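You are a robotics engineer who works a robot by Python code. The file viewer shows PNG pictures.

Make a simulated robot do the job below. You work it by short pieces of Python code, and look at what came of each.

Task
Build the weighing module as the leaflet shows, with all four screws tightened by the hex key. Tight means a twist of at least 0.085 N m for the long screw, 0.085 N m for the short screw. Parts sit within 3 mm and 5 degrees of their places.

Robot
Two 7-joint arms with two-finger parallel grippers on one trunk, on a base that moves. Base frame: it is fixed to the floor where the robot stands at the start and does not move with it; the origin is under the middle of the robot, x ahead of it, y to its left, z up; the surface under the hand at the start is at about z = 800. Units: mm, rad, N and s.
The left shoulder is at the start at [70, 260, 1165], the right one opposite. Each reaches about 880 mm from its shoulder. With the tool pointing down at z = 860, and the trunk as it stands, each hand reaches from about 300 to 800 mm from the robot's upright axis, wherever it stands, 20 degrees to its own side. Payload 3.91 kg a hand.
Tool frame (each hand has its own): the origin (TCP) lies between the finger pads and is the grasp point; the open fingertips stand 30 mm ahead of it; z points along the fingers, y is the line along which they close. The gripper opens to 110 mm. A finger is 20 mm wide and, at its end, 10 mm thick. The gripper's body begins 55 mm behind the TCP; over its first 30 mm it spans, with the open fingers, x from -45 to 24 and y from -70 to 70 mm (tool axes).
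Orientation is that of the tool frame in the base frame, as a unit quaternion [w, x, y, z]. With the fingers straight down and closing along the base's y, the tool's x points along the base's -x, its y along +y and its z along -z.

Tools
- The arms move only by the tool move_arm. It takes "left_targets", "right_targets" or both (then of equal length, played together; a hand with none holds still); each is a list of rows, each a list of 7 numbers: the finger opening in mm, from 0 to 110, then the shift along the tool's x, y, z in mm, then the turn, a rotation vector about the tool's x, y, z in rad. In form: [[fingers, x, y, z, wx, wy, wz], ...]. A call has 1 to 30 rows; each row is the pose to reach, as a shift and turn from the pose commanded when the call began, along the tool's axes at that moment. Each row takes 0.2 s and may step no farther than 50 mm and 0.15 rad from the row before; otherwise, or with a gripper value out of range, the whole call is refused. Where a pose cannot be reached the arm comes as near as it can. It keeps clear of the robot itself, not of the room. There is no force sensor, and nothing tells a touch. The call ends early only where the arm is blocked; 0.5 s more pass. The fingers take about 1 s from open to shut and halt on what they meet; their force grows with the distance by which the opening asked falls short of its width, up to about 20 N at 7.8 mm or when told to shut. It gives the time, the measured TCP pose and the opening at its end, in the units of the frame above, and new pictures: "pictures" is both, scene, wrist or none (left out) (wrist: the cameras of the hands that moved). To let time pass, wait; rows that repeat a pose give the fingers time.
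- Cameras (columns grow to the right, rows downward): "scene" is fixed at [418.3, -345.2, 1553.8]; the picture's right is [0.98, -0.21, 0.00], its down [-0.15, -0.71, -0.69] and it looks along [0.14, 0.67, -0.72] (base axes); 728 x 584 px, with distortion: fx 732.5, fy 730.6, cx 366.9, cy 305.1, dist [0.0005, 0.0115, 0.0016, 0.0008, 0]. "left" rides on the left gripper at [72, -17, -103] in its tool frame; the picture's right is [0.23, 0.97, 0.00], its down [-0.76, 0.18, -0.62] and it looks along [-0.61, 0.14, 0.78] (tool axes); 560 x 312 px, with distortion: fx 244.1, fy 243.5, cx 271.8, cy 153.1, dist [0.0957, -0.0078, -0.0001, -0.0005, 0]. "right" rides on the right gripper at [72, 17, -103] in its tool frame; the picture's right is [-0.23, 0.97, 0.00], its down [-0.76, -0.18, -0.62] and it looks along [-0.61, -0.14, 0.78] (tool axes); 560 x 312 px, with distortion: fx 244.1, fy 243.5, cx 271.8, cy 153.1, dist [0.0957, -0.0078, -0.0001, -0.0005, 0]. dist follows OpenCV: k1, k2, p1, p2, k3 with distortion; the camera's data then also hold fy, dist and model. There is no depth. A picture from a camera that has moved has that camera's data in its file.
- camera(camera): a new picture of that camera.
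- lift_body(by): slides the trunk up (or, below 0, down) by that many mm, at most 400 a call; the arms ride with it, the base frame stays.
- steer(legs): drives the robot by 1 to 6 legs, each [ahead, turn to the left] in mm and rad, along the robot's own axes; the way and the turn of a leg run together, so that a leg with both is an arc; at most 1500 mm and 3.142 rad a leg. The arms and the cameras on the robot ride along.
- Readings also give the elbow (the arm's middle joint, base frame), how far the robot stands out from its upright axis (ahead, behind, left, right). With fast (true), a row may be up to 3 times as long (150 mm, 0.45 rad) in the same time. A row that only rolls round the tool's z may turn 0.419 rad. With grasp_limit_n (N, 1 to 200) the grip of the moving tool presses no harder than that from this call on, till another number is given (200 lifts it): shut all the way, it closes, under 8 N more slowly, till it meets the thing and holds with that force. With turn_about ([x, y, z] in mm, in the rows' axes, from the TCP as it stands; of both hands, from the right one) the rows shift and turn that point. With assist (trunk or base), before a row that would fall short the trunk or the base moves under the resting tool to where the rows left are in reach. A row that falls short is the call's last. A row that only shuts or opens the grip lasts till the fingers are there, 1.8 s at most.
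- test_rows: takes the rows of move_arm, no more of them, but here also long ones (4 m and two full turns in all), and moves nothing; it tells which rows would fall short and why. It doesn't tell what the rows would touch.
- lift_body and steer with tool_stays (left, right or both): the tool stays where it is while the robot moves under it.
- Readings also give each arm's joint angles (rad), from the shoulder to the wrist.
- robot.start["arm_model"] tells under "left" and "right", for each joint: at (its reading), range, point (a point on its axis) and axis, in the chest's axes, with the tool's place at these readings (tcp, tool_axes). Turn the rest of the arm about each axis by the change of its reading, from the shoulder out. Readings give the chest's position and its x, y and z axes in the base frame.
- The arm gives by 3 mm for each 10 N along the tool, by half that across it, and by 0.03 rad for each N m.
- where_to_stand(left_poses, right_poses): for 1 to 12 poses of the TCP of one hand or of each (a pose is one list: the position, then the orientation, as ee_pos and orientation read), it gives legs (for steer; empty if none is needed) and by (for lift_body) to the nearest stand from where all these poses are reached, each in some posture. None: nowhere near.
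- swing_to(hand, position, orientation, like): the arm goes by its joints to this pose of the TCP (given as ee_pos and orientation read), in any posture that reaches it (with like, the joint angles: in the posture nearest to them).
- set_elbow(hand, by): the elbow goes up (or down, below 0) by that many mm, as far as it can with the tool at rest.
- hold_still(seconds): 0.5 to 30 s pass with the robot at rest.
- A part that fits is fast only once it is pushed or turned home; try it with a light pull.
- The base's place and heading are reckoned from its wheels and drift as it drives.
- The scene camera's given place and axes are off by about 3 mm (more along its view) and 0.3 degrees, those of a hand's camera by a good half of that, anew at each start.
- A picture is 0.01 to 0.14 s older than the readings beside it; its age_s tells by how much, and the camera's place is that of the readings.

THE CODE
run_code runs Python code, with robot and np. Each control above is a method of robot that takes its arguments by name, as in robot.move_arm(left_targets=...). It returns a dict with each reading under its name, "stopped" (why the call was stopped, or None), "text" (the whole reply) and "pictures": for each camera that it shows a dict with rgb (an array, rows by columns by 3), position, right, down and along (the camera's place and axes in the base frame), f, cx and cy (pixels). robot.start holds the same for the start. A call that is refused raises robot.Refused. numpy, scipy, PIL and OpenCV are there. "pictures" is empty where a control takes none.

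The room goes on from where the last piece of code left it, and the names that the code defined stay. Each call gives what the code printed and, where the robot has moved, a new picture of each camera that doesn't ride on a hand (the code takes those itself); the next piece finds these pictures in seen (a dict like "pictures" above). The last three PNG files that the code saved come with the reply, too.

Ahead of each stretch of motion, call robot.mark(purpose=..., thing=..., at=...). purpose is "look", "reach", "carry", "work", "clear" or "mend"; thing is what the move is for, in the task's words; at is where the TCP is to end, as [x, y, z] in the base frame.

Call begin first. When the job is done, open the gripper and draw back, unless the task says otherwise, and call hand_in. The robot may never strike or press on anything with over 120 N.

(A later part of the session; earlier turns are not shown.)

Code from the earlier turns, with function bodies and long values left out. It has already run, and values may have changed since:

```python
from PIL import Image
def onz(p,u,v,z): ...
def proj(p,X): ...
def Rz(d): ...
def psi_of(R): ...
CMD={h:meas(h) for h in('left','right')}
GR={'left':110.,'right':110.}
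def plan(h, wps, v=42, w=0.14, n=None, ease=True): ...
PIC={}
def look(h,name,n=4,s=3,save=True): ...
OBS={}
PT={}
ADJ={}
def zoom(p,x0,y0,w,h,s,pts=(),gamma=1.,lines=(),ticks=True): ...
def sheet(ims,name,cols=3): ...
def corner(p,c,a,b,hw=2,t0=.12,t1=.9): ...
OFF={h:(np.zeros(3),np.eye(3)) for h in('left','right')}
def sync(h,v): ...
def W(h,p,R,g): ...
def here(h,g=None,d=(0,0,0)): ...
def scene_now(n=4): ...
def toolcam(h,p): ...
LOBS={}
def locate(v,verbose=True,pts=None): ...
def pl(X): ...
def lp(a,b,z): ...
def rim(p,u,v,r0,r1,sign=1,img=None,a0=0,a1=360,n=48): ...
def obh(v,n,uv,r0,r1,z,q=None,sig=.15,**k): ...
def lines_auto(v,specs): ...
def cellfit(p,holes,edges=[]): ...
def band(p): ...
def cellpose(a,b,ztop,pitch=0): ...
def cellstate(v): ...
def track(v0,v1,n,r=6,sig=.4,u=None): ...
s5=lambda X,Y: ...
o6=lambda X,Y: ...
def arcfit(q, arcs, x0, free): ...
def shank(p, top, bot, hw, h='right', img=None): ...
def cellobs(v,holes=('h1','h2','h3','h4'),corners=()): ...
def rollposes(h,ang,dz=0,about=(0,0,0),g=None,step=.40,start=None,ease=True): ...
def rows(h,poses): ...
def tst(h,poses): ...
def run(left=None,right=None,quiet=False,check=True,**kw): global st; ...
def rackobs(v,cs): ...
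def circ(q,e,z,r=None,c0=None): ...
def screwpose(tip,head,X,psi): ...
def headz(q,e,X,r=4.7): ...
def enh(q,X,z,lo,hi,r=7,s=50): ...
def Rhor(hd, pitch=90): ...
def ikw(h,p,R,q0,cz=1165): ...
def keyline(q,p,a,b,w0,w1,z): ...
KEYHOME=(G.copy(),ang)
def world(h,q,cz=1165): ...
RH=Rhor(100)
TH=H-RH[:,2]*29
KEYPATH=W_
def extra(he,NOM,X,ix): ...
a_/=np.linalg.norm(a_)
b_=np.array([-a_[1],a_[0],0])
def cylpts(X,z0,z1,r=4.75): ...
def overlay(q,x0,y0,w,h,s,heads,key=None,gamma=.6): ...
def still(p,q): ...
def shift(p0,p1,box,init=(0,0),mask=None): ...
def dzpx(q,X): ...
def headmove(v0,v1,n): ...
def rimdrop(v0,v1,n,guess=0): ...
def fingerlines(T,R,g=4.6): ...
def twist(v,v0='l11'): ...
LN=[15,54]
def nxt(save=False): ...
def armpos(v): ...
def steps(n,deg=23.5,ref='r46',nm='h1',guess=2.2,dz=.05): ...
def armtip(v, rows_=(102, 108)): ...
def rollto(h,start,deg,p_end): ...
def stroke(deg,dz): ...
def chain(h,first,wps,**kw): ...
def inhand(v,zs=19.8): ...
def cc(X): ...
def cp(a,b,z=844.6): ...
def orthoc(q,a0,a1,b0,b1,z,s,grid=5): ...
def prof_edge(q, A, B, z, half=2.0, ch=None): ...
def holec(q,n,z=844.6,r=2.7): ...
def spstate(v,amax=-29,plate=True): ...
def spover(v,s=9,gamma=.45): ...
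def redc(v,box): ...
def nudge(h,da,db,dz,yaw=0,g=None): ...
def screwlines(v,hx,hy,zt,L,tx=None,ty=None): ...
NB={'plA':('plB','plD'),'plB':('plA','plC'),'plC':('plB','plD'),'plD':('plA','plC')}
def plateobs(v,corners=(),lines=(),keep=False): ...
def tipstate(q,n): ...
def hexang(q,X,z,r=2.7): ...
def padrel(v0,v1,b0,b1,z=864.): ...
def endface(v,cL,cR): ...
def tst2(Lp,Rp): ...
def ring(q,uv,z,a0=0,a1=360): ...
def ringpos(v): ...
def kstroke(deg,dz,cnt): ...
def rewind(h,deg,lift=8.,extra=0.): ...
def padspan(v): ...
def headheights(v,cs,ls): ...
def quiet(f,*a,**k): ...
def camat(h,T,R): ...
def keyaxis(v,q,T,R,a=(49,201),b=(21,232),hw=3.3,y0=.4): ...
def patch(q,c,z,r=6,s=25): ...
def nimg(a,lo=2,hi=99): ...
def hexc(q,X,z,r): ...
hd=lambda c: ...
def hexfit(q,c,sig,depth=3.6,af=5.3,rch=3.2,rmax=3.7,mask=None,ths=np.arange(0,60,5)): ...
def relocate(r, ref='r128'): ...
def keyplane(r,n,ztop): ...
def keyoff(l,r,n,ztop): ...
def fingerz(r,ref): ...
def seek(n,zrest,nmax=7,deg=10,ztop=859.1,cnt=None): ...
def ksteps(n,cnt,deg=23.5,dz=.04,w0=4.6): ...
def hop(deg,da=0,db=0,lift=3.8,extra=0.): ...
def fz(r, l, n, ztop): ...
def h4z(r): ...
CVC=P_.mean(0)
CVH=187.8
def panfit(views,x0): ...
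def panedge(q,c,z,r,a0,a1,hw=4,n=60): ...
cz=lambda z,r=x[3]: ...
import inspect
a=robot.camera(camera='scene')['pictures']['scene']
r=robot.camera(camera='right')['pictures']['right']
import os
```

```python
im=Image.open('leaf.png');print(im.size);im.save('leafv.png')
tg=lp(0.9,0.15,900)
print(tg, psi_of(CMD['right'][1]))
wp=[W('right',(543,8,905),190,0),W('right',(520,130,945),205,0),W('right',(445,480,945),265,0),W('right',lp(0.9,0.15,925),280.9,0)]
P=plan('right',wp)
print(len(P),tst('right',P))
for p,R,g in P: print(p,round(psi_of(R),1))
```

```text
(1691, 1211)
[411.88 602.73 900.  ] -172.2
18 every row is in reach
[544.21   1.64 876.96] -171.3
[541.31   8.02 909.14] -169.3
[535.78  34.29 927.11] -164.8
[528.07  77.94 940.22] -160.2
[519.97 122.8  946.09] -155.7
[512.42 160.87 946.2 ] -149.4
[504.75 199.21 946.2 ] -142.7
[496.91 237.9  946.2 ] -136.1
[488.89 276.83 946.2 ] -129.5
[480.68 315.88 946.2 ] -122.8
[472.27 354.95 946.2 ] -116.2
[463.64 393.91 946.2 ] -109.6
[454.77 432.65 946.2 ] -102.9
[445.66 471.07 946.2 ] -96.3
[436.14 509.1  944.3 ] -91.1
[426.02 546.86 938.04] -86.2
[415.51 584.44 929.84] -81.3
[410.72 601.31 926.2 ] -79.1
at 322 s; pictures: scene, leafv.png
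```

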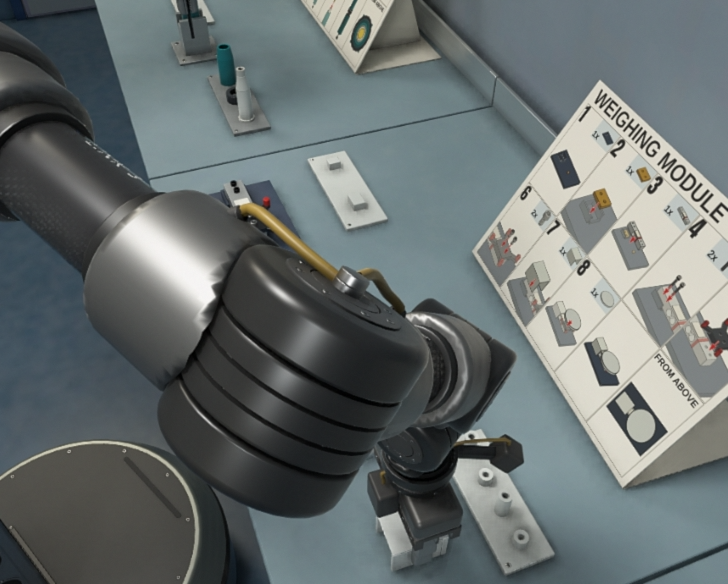

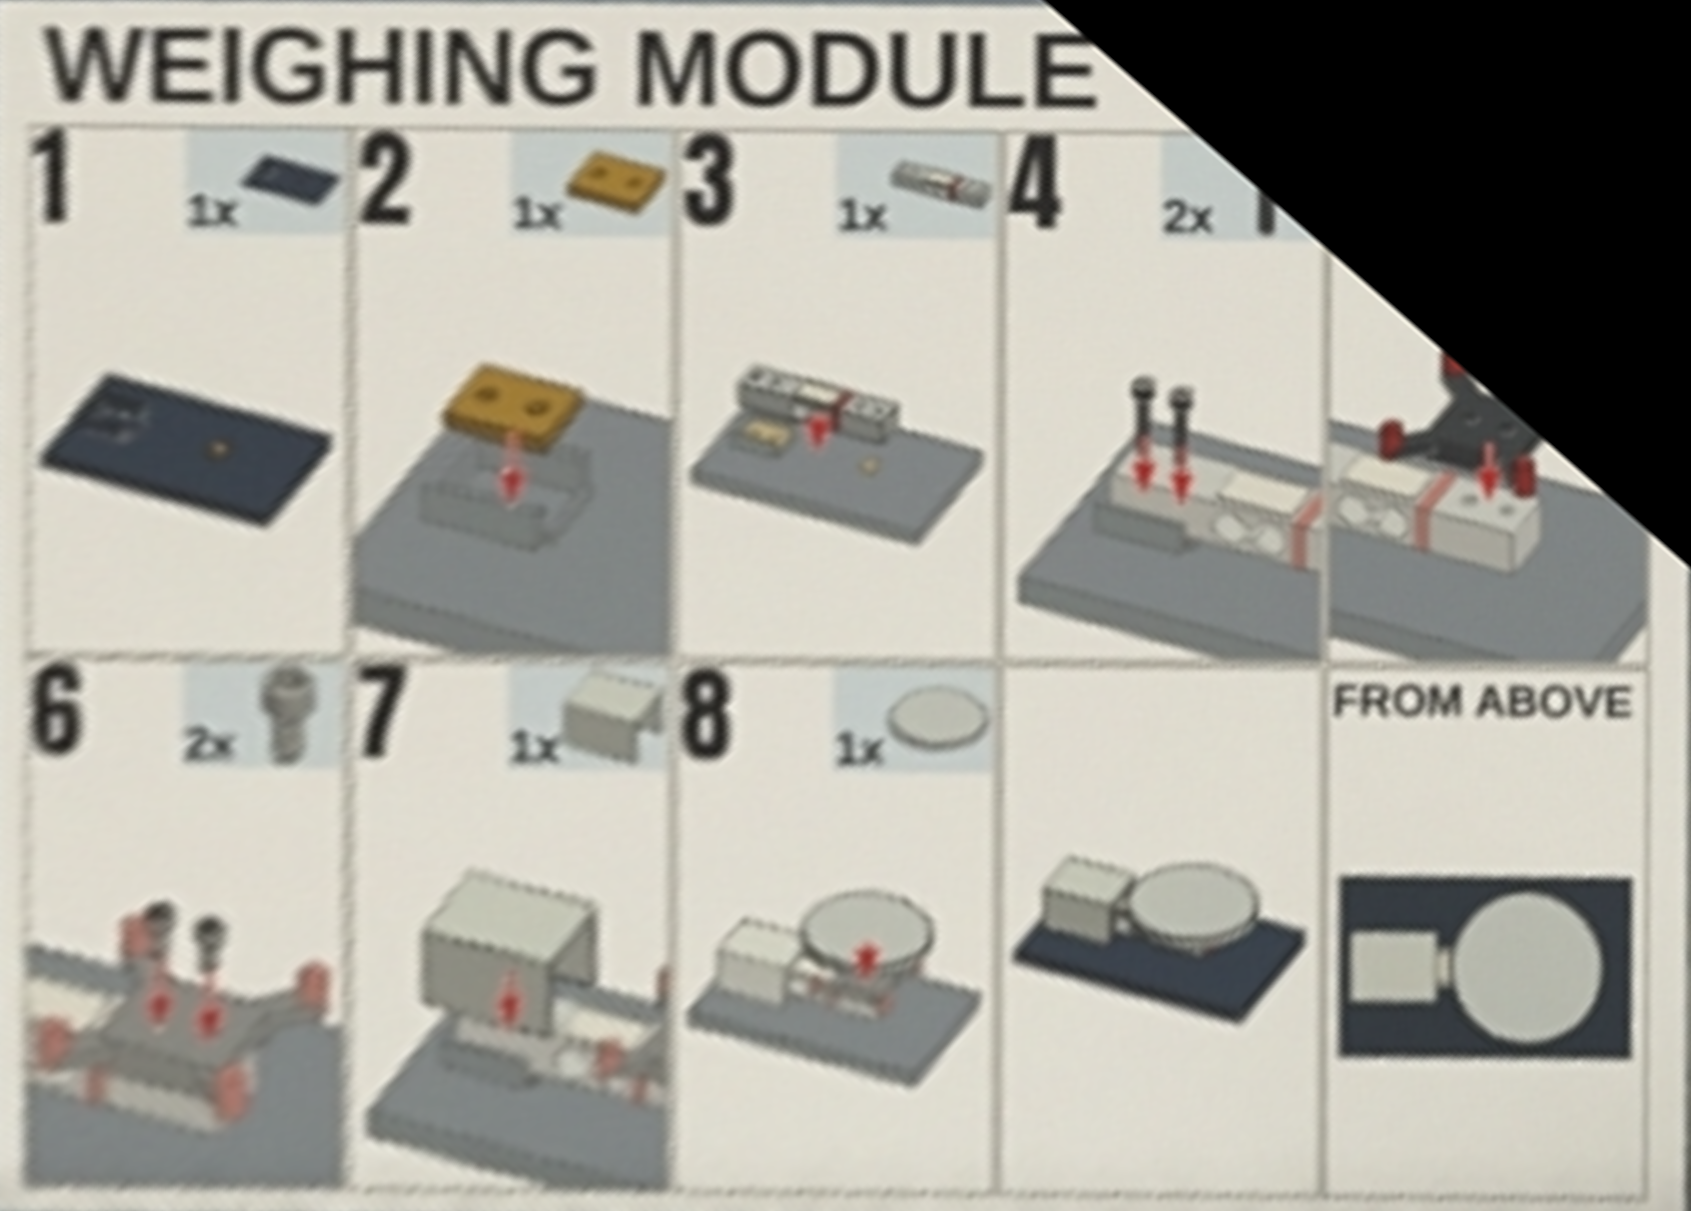

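```python
wp=[W('right',(544,5,895),189,0),W('right',(520,130,942),205,0),W('right',(447,470,942),266,0),W('right',lp(32,0.15,933),279,0),W('right',lp(4,0.15,917),280.9,0),W('right',lp(0.9,0.15,889),280.9,0)]
P=plan('right',wp)
for p,R,g in P[-7:]: print(pl(p+OFF['right'][0]),round(psi_of(R),1))
print(tst('right',P))
robot.mark(purpose='carry',thing='cover',at=[float(x) for x in lp(0.9,0.15,865.7)])
run(right=P)
l,r=nxt();print(l,r)
q=locate(r,False)
pts=proj(q,[PT[k] for k in('plA','plB','pwA','pwB')])
print(pts)
zoom(PIC[r],0,0,560,312,3,pts=pts,gamma=.8,ticks=False).save('a.png')
zoom(PIC[l],0,0,560,312,3,gamma=.8,ticks=False).save('b.png')
```

```text
[181.4   11.91 942.  ] -101.6
[142.74   9.97 942.  ] -94.9
[103.76   6.7  941.07] -89.9
[ 64.76   2.43 937.8 ] -85.2
[ 27.7    0.07 932.  ] -80.7
[  2.2    0.15 908.22] -79.1
[  0.9    0.15 889.  ] -79.1
every row is in reach
right p [412.  603.  888.9] psi -79.3 z [   -3.    -0. -1000.] g 49.3 | err [ 1.28  1.69 -1.3 ] mrad [-0.3  2.8 -3.3] | q [ 1.49  0.02 -1.98  1.58 -1.16 -0.09 -1.17]
l90 r154
[[162.42  48.99]
 [363.52  -6.33]
 [232.61  63.63]
 [293.2   48.32]]
at 327 s; pictures: scene, a.png, b.png
```

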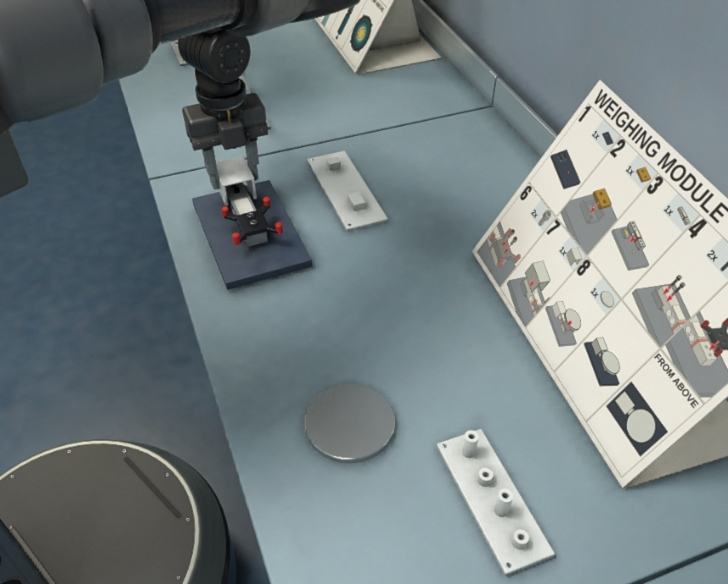

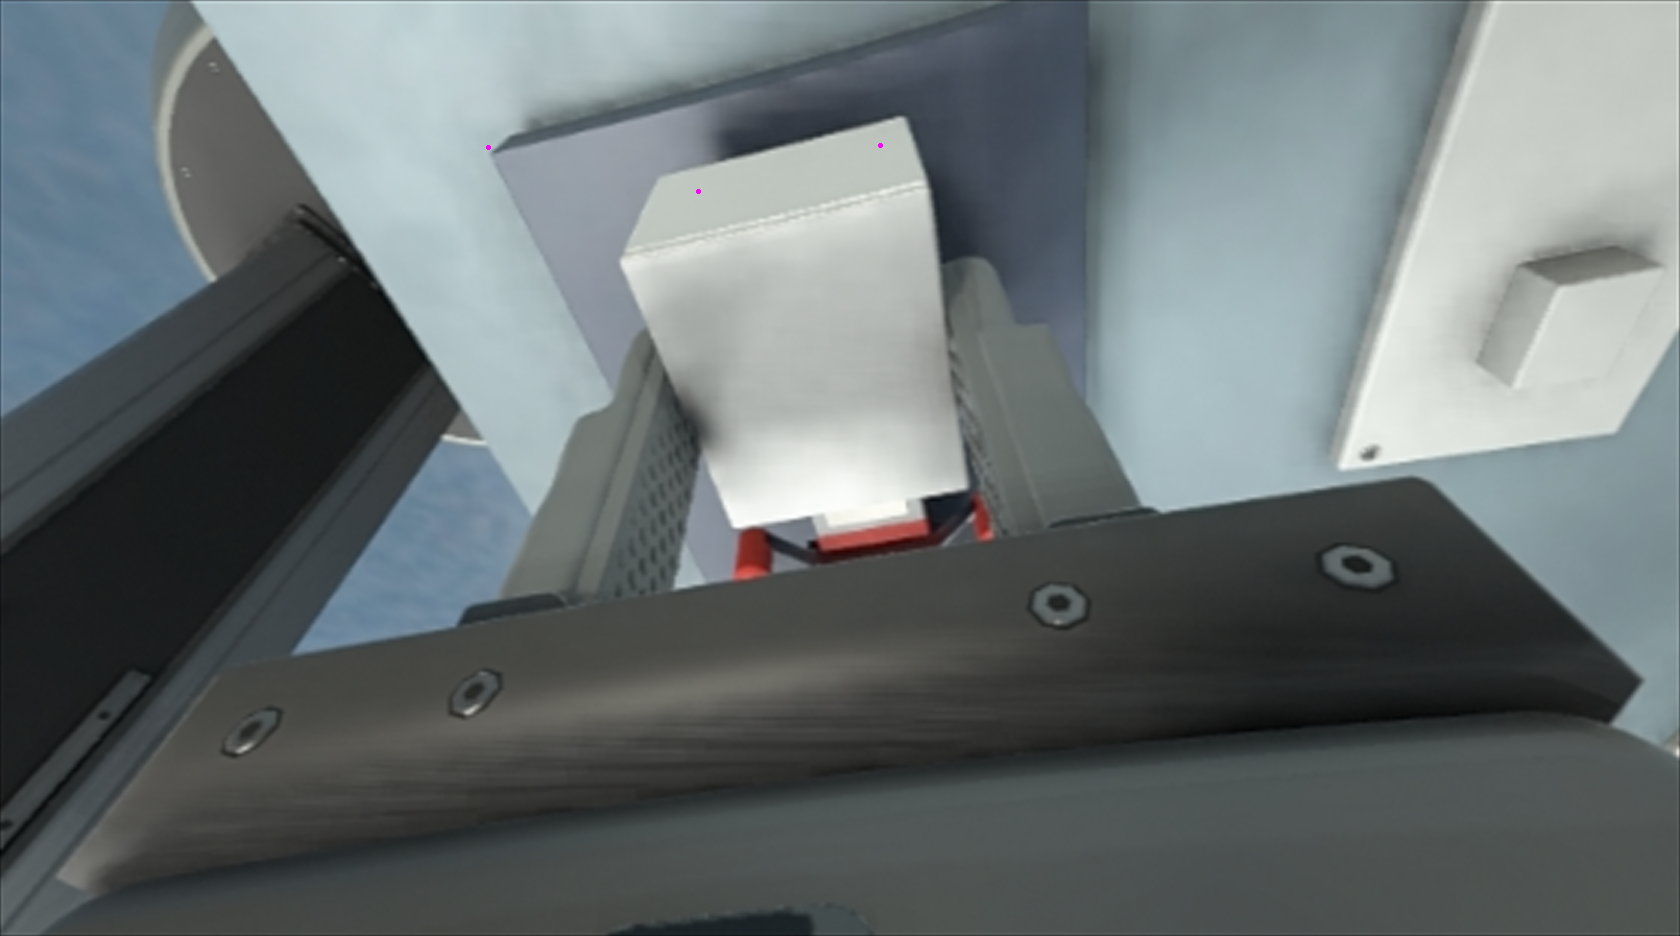

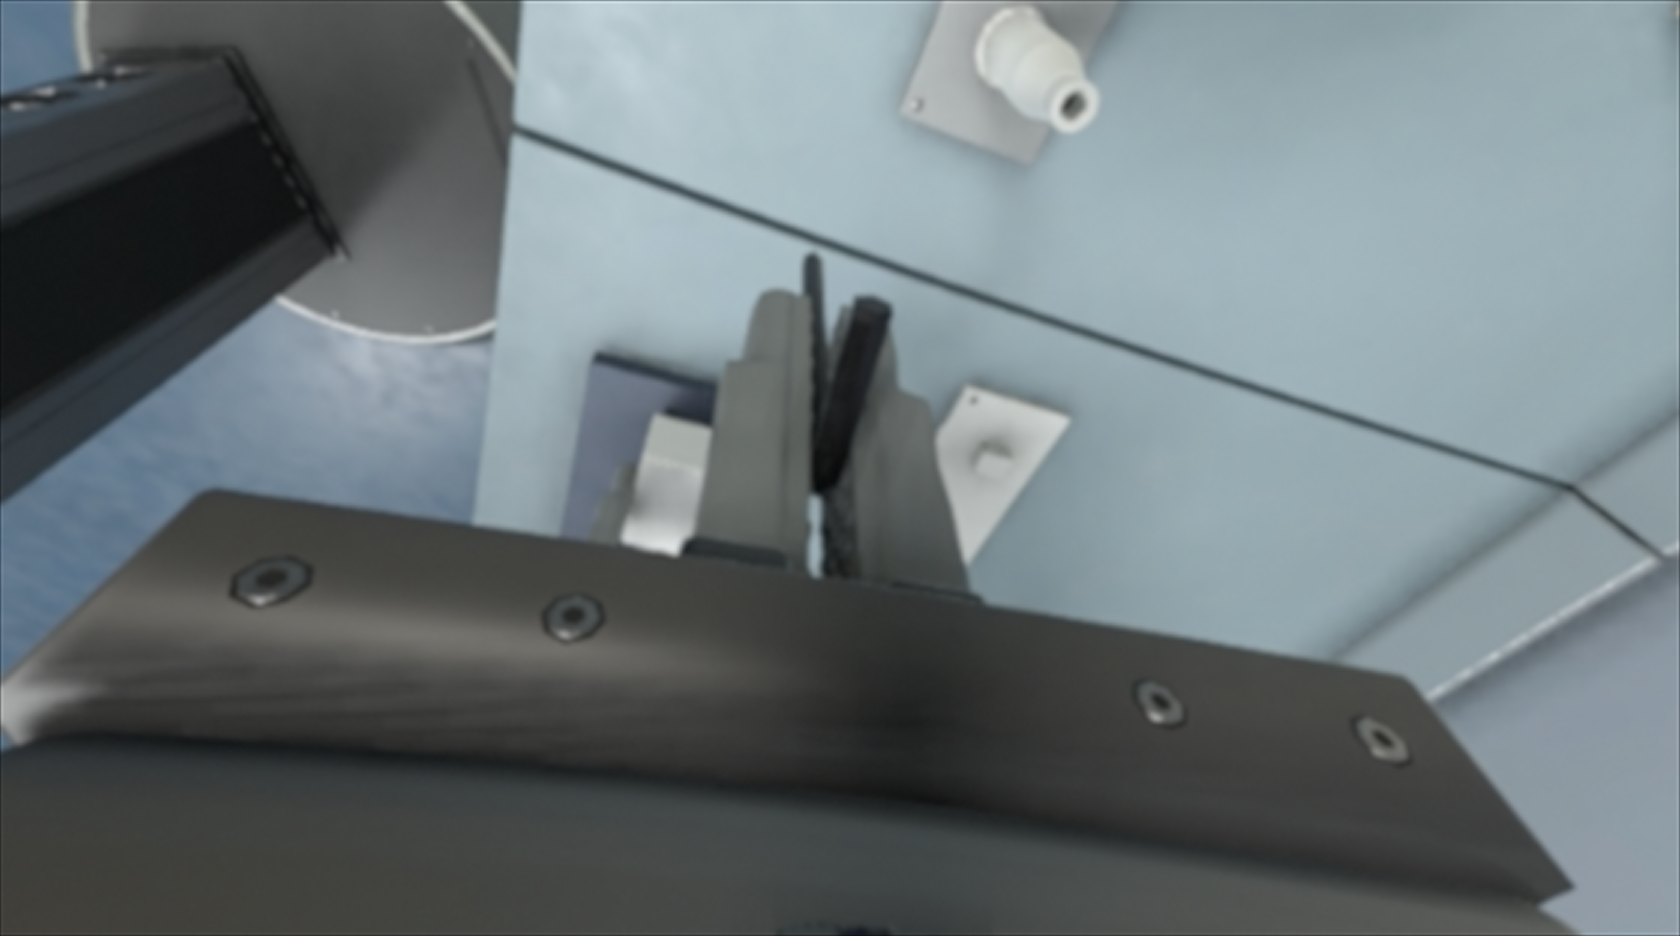

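```python
print(NB)
v='r154'
OBS[v]={};LOBS[v]=[]
# first guess by hand, then refined
OBS[v]['plA']=(np.array([164.3,50.8]),.5)
q=locate(v)
q=plateobs(v,corners=[('plA',15,15)],lines=[('plA','plB',.03,.28,.2),('plA','plB',.62,.8,.3),('plA','plD',.03,.25,.2),('plB','plC',.05,.3,.2)],keep=True)
print(pl(q['tcp'][0]))
ls=[proj(q,[PT[a]+(PT[b]-PT[a])*t for t in np.linspace(0,1,20)]) for a,b in[('plA','plB'),('plA','plD'),('plB','plC'),('bA0','bA1'),('cL0','cL1'),('cR0','cR1')]]
zoom(PIC[v],140,0,250,200,6,lines=ls,gamma=.8).save('a.png')
sc=scene_now()
zoom(sc,190,135,110,120,9,gamma=.8).save('b.png')
```

```text
{'plA': ('plB', 'plD'), 'plB': ('plA', 'plC'), 'plC': ('plB', 'plD'), 'plD': ('plA', 'plC')}
r154 TCP [411.63 602.84 889.24] psi -79.43 zax [   -2.32     0.3  -1000.  ] vs reading [-0.37 -0.16  0.34] res {'plA': (-0.34, -0.33)}
r154 plA [-1.5   0.33]
r154 TCP [412.59 603.14 889.32] psi -79.42 zax [   -1.95     0.48 -1000.  ] vs reading [0.59 0.14 0.42] res {'plA': (0.19, 0.15), 'L0': (-0.05, 0.01), 'L1': (0.13, 0.32), 'L2': (0.03, -0.15), 'L3': (0.65, -0.45)}
[  0.64   0.93 889.32]
at 327 s; pictures: a.png, b.png
```

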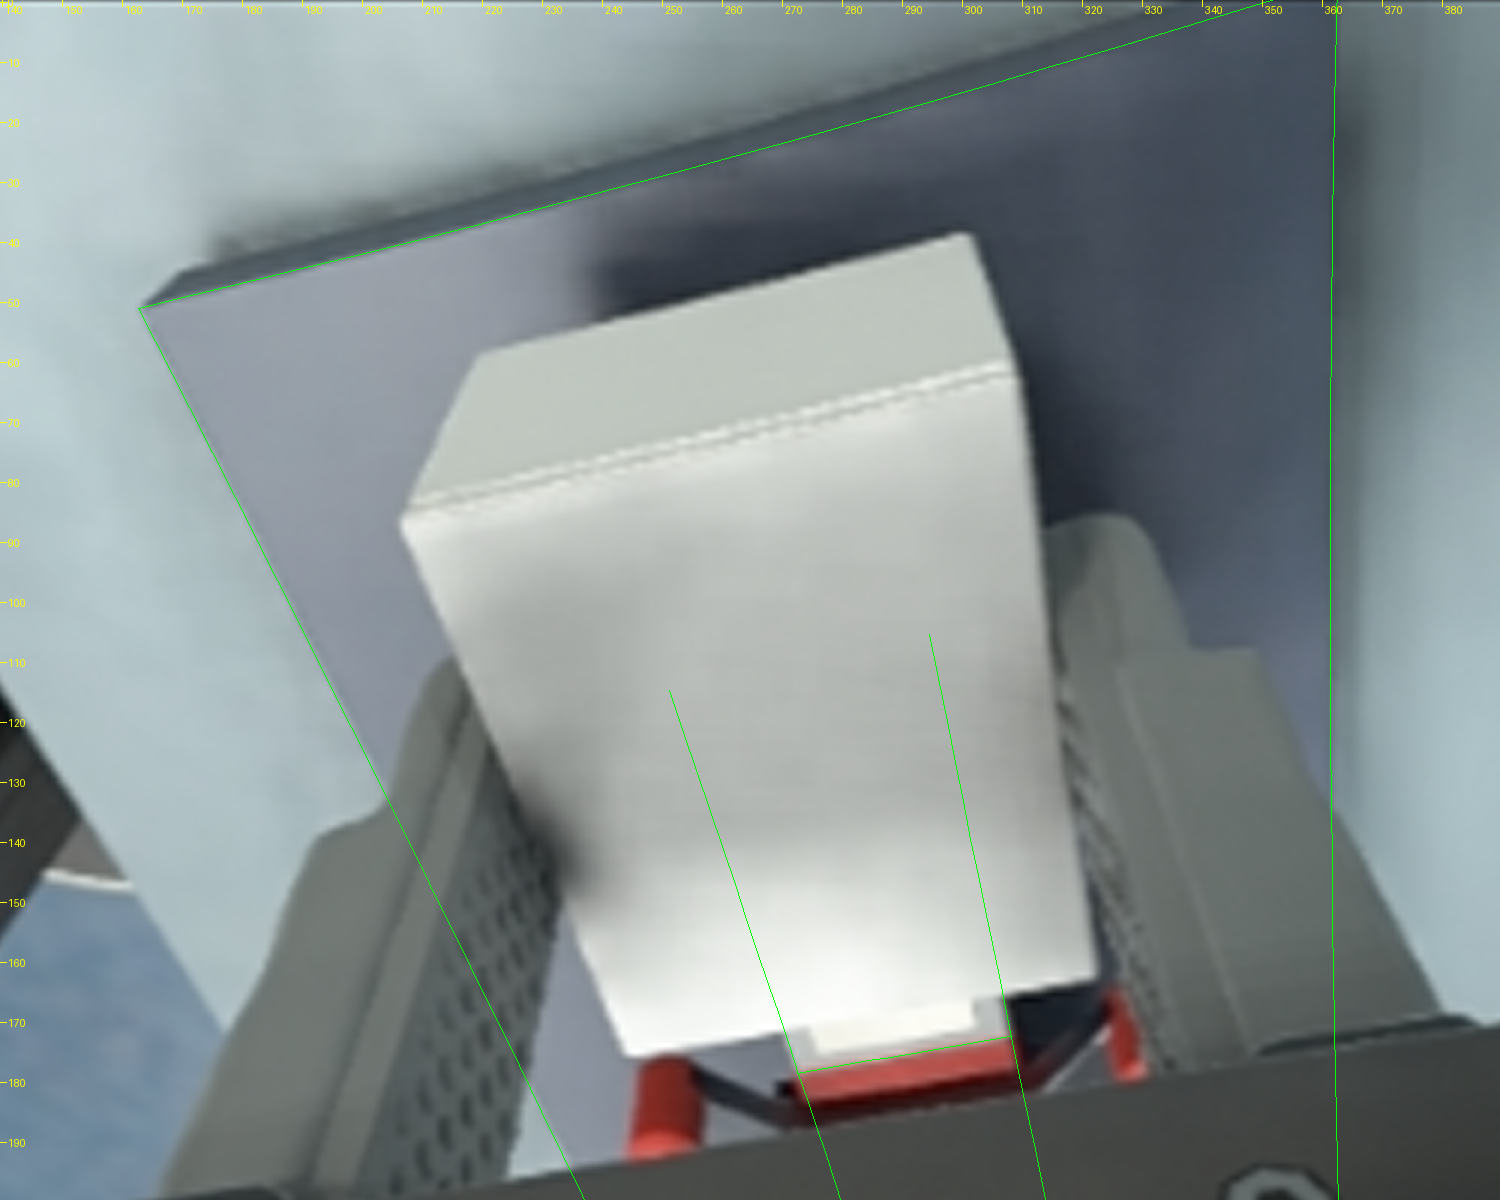

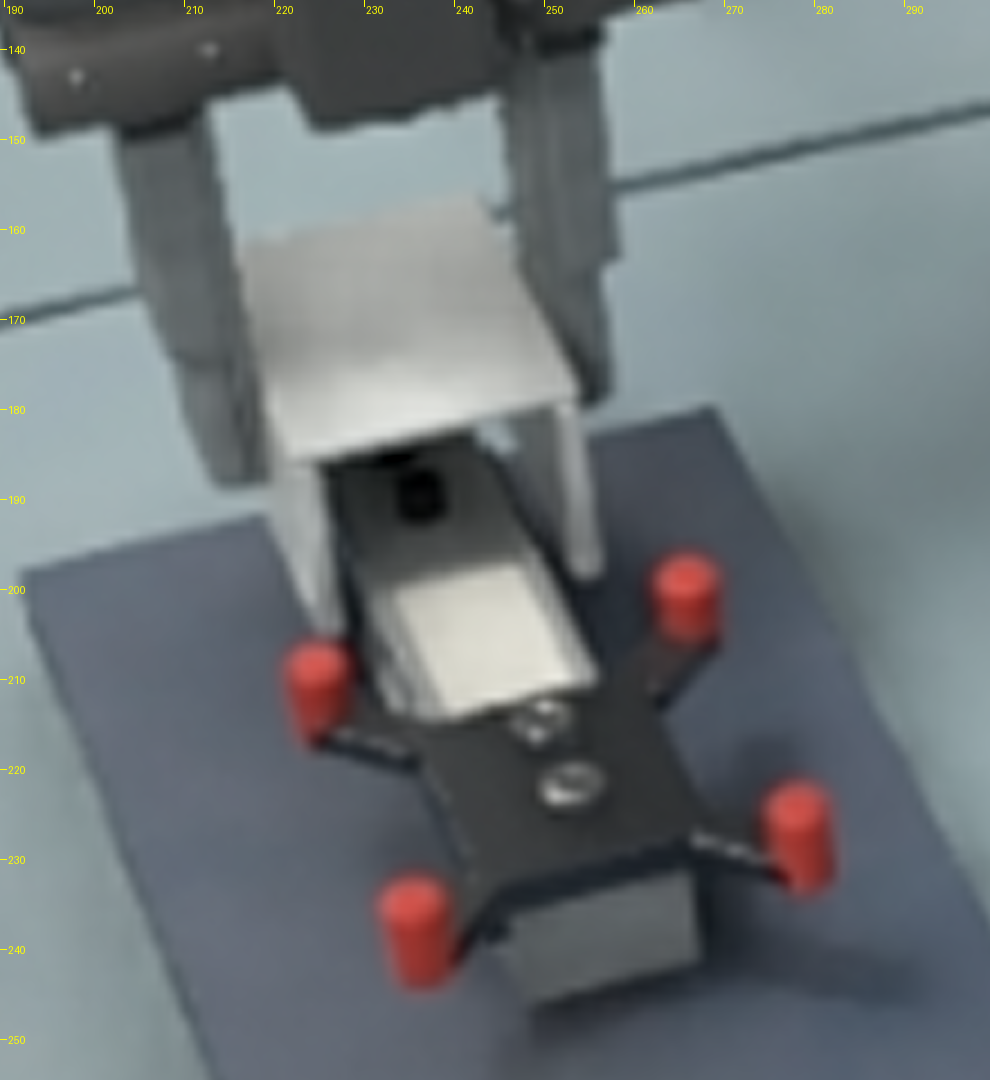

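```python
q=ADJ['r154'];p=PIC['r154'];T,R=q['tcp'];tq=toolcam('right',p)
cs={}
cs['botL']=corner(p,np.array([219.2,58.5]),np.array([300,38.5]),np.array([208,84.]),hw=2)
cs['botR']=corner(p,np.array([301.3,38.2]),np.array([222,57.8]),np.array([308.5,59.]),hw=2)
cs['farL']=corner(p,np.array([244.,175.8]),np.array([270,171.8]),np.array([234.5,153.]),hw=2)
cs['farR']=corner(p,np.array([322.5,162.3]),np.array([308,165.]),np.array([312,80.]),hw=2)
cs['topL']=np.array([206.2,87.]);cs['topR']=np.array([309.7,62.6])
for k,u in cs.items():
    z=48.7 if k[:3]=='bot' else 9.8
    X=onz(tq,*u,z);print(k,u,'tool',X,'plate',pl(T+R@X))
for k in('pwA','pwB','pwC','pbA','pbB','plA','plB','plC','plD','h1','h2'):print(k,pl(PT[k]))
```

```text
botL [219.03  58.43] tool [ 31.95 -24.61  48.7 ] plate [-31.46 -23.63 840.69]
botR [301.07  38.05] tool [31.97 24.72 48.7 ] plate [-31.27  25.71 840.6 ]
farL [244.14 176.05] tool [-29.68 -24.69   9.8 ] plate [ 30.2  -23.91 879.54]
farR [321.89 162.67] tool [-29.56  24.49   9.8 ] plate [ 30.3   25.26 879.45]
topL [206.2  87. ] tool [ 31.15 -24.73   9.8 ] plate [-30.64 -23.68 879.59]
topR [309.7  62.6] tool [31.44 24.99  9.8 ] plate [-30.7   26.04 879.5 ]
pwA [-22.82 -19.59 830.76]
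pwB [-23.    20.05 830.72]
pwC [ 17.79  19.89 830.75]
pbA [-22.5  -19.75 816.92]
pbB [-22.79  19.61 817.  ]
plA [-37.56 -65.11 816.8 ]
plB [-38.02  64.99 816.83]
plC [171.76  65.27 816.88]
plD [172.56 -65.39 816.84]
h1 [ -8.95  -0.2  845.  ]
h2 [  9.05  -0.1  845.  ]
at 327 s; pictures: none, as the robot has not moved
```

```python
def covpose(v,verbose=True):
    q=plateobs(v,corners=[('plA',15,15)],lines=[('plA','plB',.03,.25,.2),('plA','plD',.03,.2,.2),('plB','plC',.08,.3,.2)])
    p=PIC[v];T,R=q['tcp'];tq=toolcam('right',p);out={}
    cs={'botL':corner(p,np.array([219.2,58.5]),np.array([300,38.5]),np.array([208,84.]),hw=2.5),'botR':corner(p,np.array([301.3,38.2]),np.array([222,57.8]),np.array([308.5,59.]),hw=2.5),
        'farL':corner(p,np.array([244.,175.8]),np.array([270,171.8]),np.array([234.5,153.]),hw=2.5),'farR':corner(p,np.array([322.5,162.3]),np.array([308,165.]),np.array([312,80.]),hw=2.5)}
    for k,u in cs.items():
        X=onz(tq,*u,48.7 if k[:3]=='bot' else 9.8);out[k]=pl(T+R@X);print(k,u,'plate',out[k])
    print('TCP plate',pl(T),'centre',np.mean(list(out.values()),0)[:2]);return out
p0,R0=CMD['right']
g=(p0+1.2*a_-0.8*b_+[0,0,-8],Rz(0.3)@R0,0)
run(right=plan('right',[g],n=2))
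l,r=nxt();covpose(r)
zoom(PIC[r],140,0,250,200,5,gamma=.8).save('a.png')
sc=scene_now();zoom(sc,190,135,110,120,8,gamma=.8).save('b.png')
```

```text
right p [410.8 602.2 881.5] psi -79.0 z [   -1.    -2. -1000.] g 49.3 | err [ 0.64  2.21 -0.7 ] mrad [-1.5  1.3 -2.9] | q [ 1.47  0.02 -1.99  1.57 -1.15 -0.09 -1.19]
r155 plA [-1.85 -0.84]
r155 TCP [412.42 602.05 880.95] psi -78.99 zax [   -2.02    -1.49 -1000.  ] vs reading [ 1.62 -0.15 -0.55] res {'plA': (0.78, 1.34), 'L0': (0.07, 0.23), 'L1': (0.07, -0.09), 'L2': (0.03, -0.11)}
botL [219.08  58.4 ] plate [-30.16 -24.23 832.27]
botR [301.02  38.09] plate [-30.31  25.04 832.16]
farL [244.01 175.75] plate [ 31.16 -24.07 871.23]
farR [321.78 162.68] plate [ 31.16  25.04 871.12]
TCP plate [  1.67   0.55 880.95] centre [0.47 0.44]
at 327 s; pictures: scene, a.png, b.png
```

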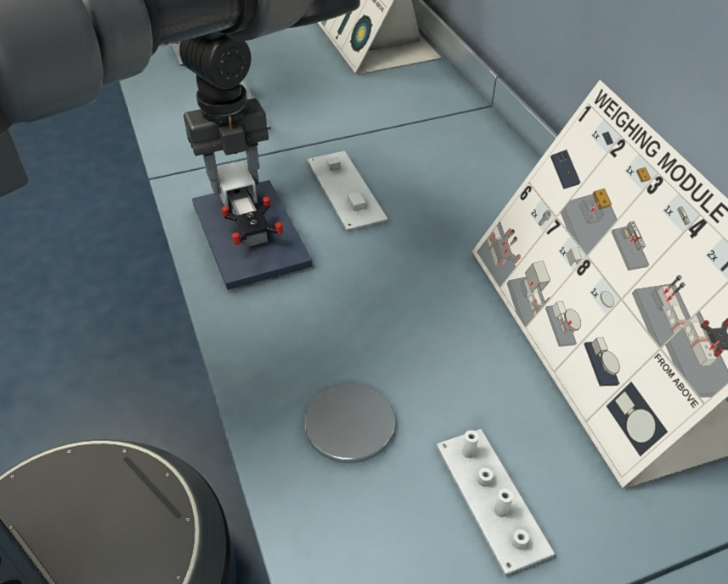

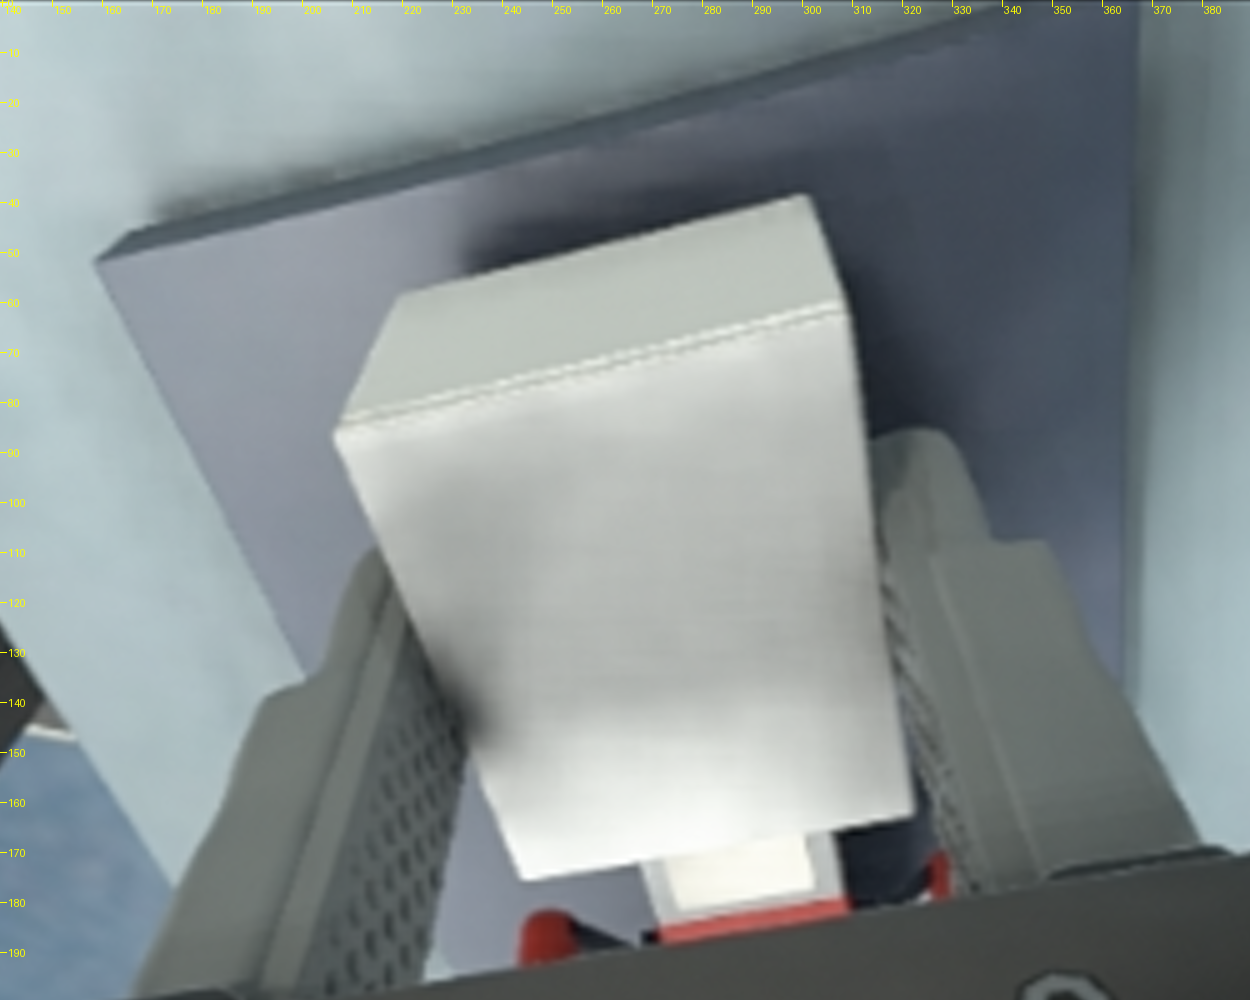

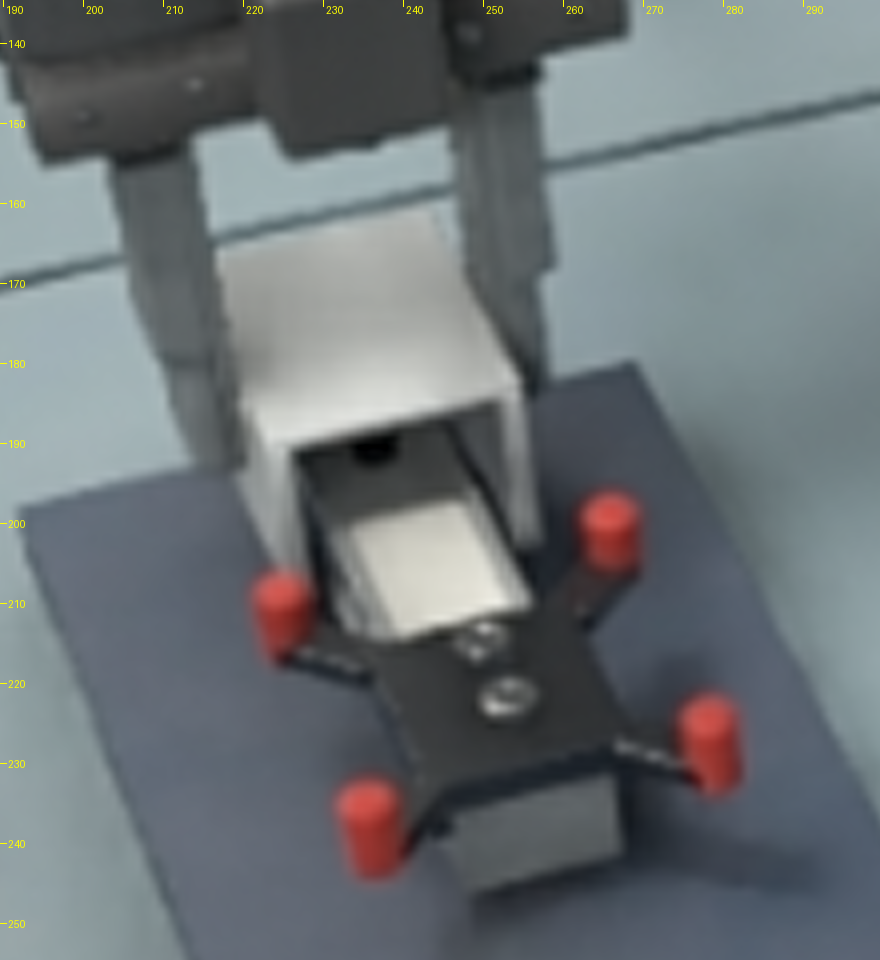

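```python
p0,R0=CMD['right']
run(right=plan('right',[(p0-0.3*b_+[0,0,-7],R0,0)],n=2))
l,r=nxt();o=covpose(r)
zb=(o['botL'][2]+o['botR'][2])/2
print('bottom',zb)
zoom(PIC[r],140,0,250,200,5,gamma=.8).save('a.png')
```

```text
right p [411.3 602.4 881.3] psi -78.9 z [   -3.    -0. -1000.] g 49.3 | err [1.44 2.47 6.1 ] mrad [-0.3  2.8 -1.3] | q [ 1.47  0.02 -1.99  1.55 -1.15 -0.09 -1.2 ]
r156 plA [-4.11 -4.05]
r156 TCP [413.38 599.81 880.88] psi -78.93 zax [   -2.72    -0.69 -1000.  ] vs reading [ 2.08 -2.59 -0.42] res {'plA': (0.32, 1.23), 'L0': (0.17, -0.06), 'L1': (0.05, -0.1), 'L2': (0.64, -0.37)}
botL [219.06  58.4 ] plate [-27.8  -23.78 832.25]
botR [301.03  38.07] plate [-28.01  25.51 832.11]
farL [244.01 175.69] plate [ 33.51 -23.5  871.16]
farR [321.77 162.68] plate [ 33.51  25.59 871.02]
TCP plate [  4.05   1.08 880.88] centre [2.8  0.95]
bottom 832.1781564842001
at 328 s; pictures: scene, a.png
```

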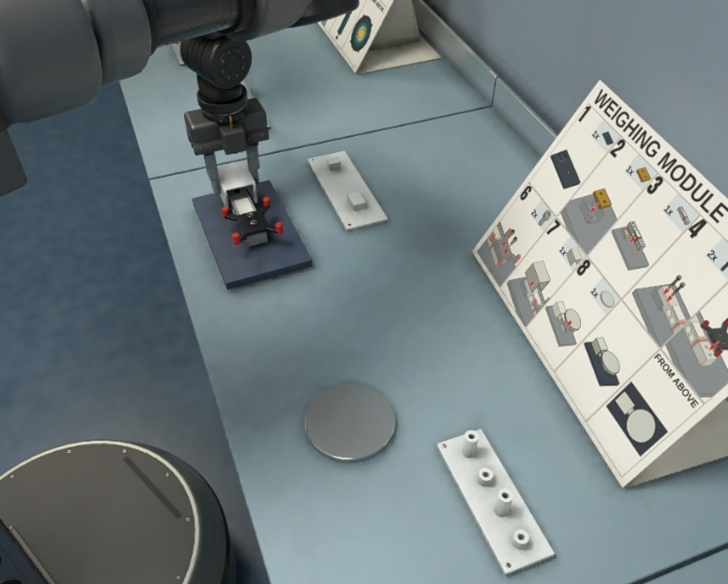

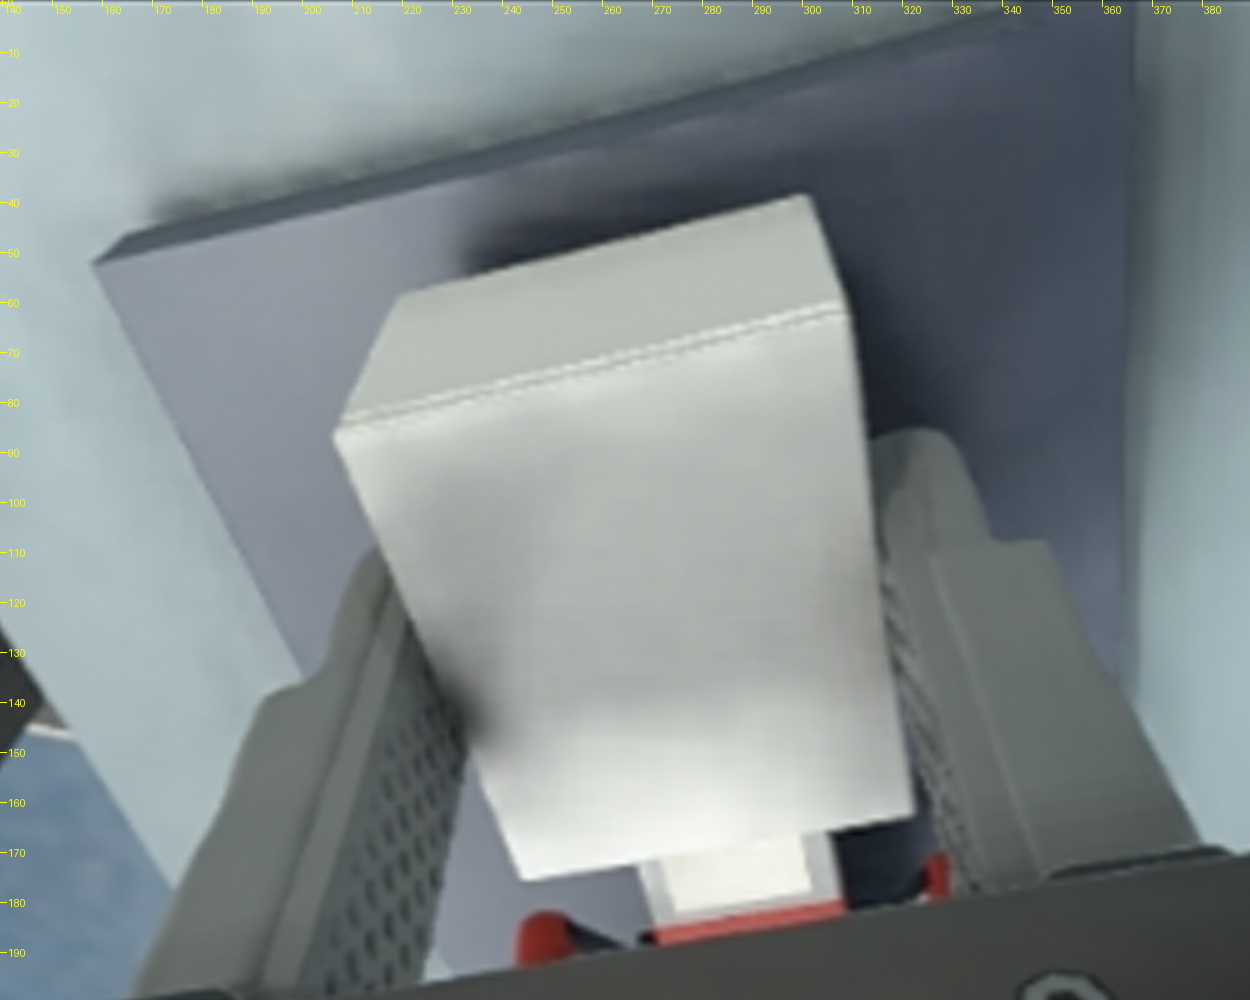

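```python
sc=scene_now(16);SC_catch=sc
ls=[]
def box(q,a0,a1,b0,b1,z): return proj(q,[lp(a0,b0,z),lp(a1,b0,z),lp(a1,b1,z),lp(a0,b1,z),lp(a0,b0,z)])
A=zoom(sc,210,155,60,65,14,gamma=.6)
B=zoom(sc,210,155,60,65,14,gamma=.6,lines=[box(sc,-22.9,17.9,-19.8,19.8,830.8),box(sc,-30.2,31.2,-24.3,25.2,871),proj(sc,[lp(31.2,-24.3,871),lp(31.2,-24.3,831),lp(31.2,25.2,831),lp(31.2,25.2,871)])])
sheet([A,B],'a.png',2)
print([k for k in PIC if k[0]=='r'][-12:])
ims=[]
for k in ['r149','r150','r151','r152']:
    if k in PIC: ims.append(zoom(PIC[k],0,0,560,312,1.7,gamma=.8,ticks=False)) if False else ims.append(Image.fromarray(PIC[k]['rgb']).resize((952,530),Image.BICUBIC))
sheet(ims,'b.png',2)
```

```text
['r145', 'r146', 'r147', 'r148', 'r149', 'r150', 'r151', 'r152', 'r153', 'r154', 'r155', 'r156']
at 328 s; pictures: a.png, b.png
```

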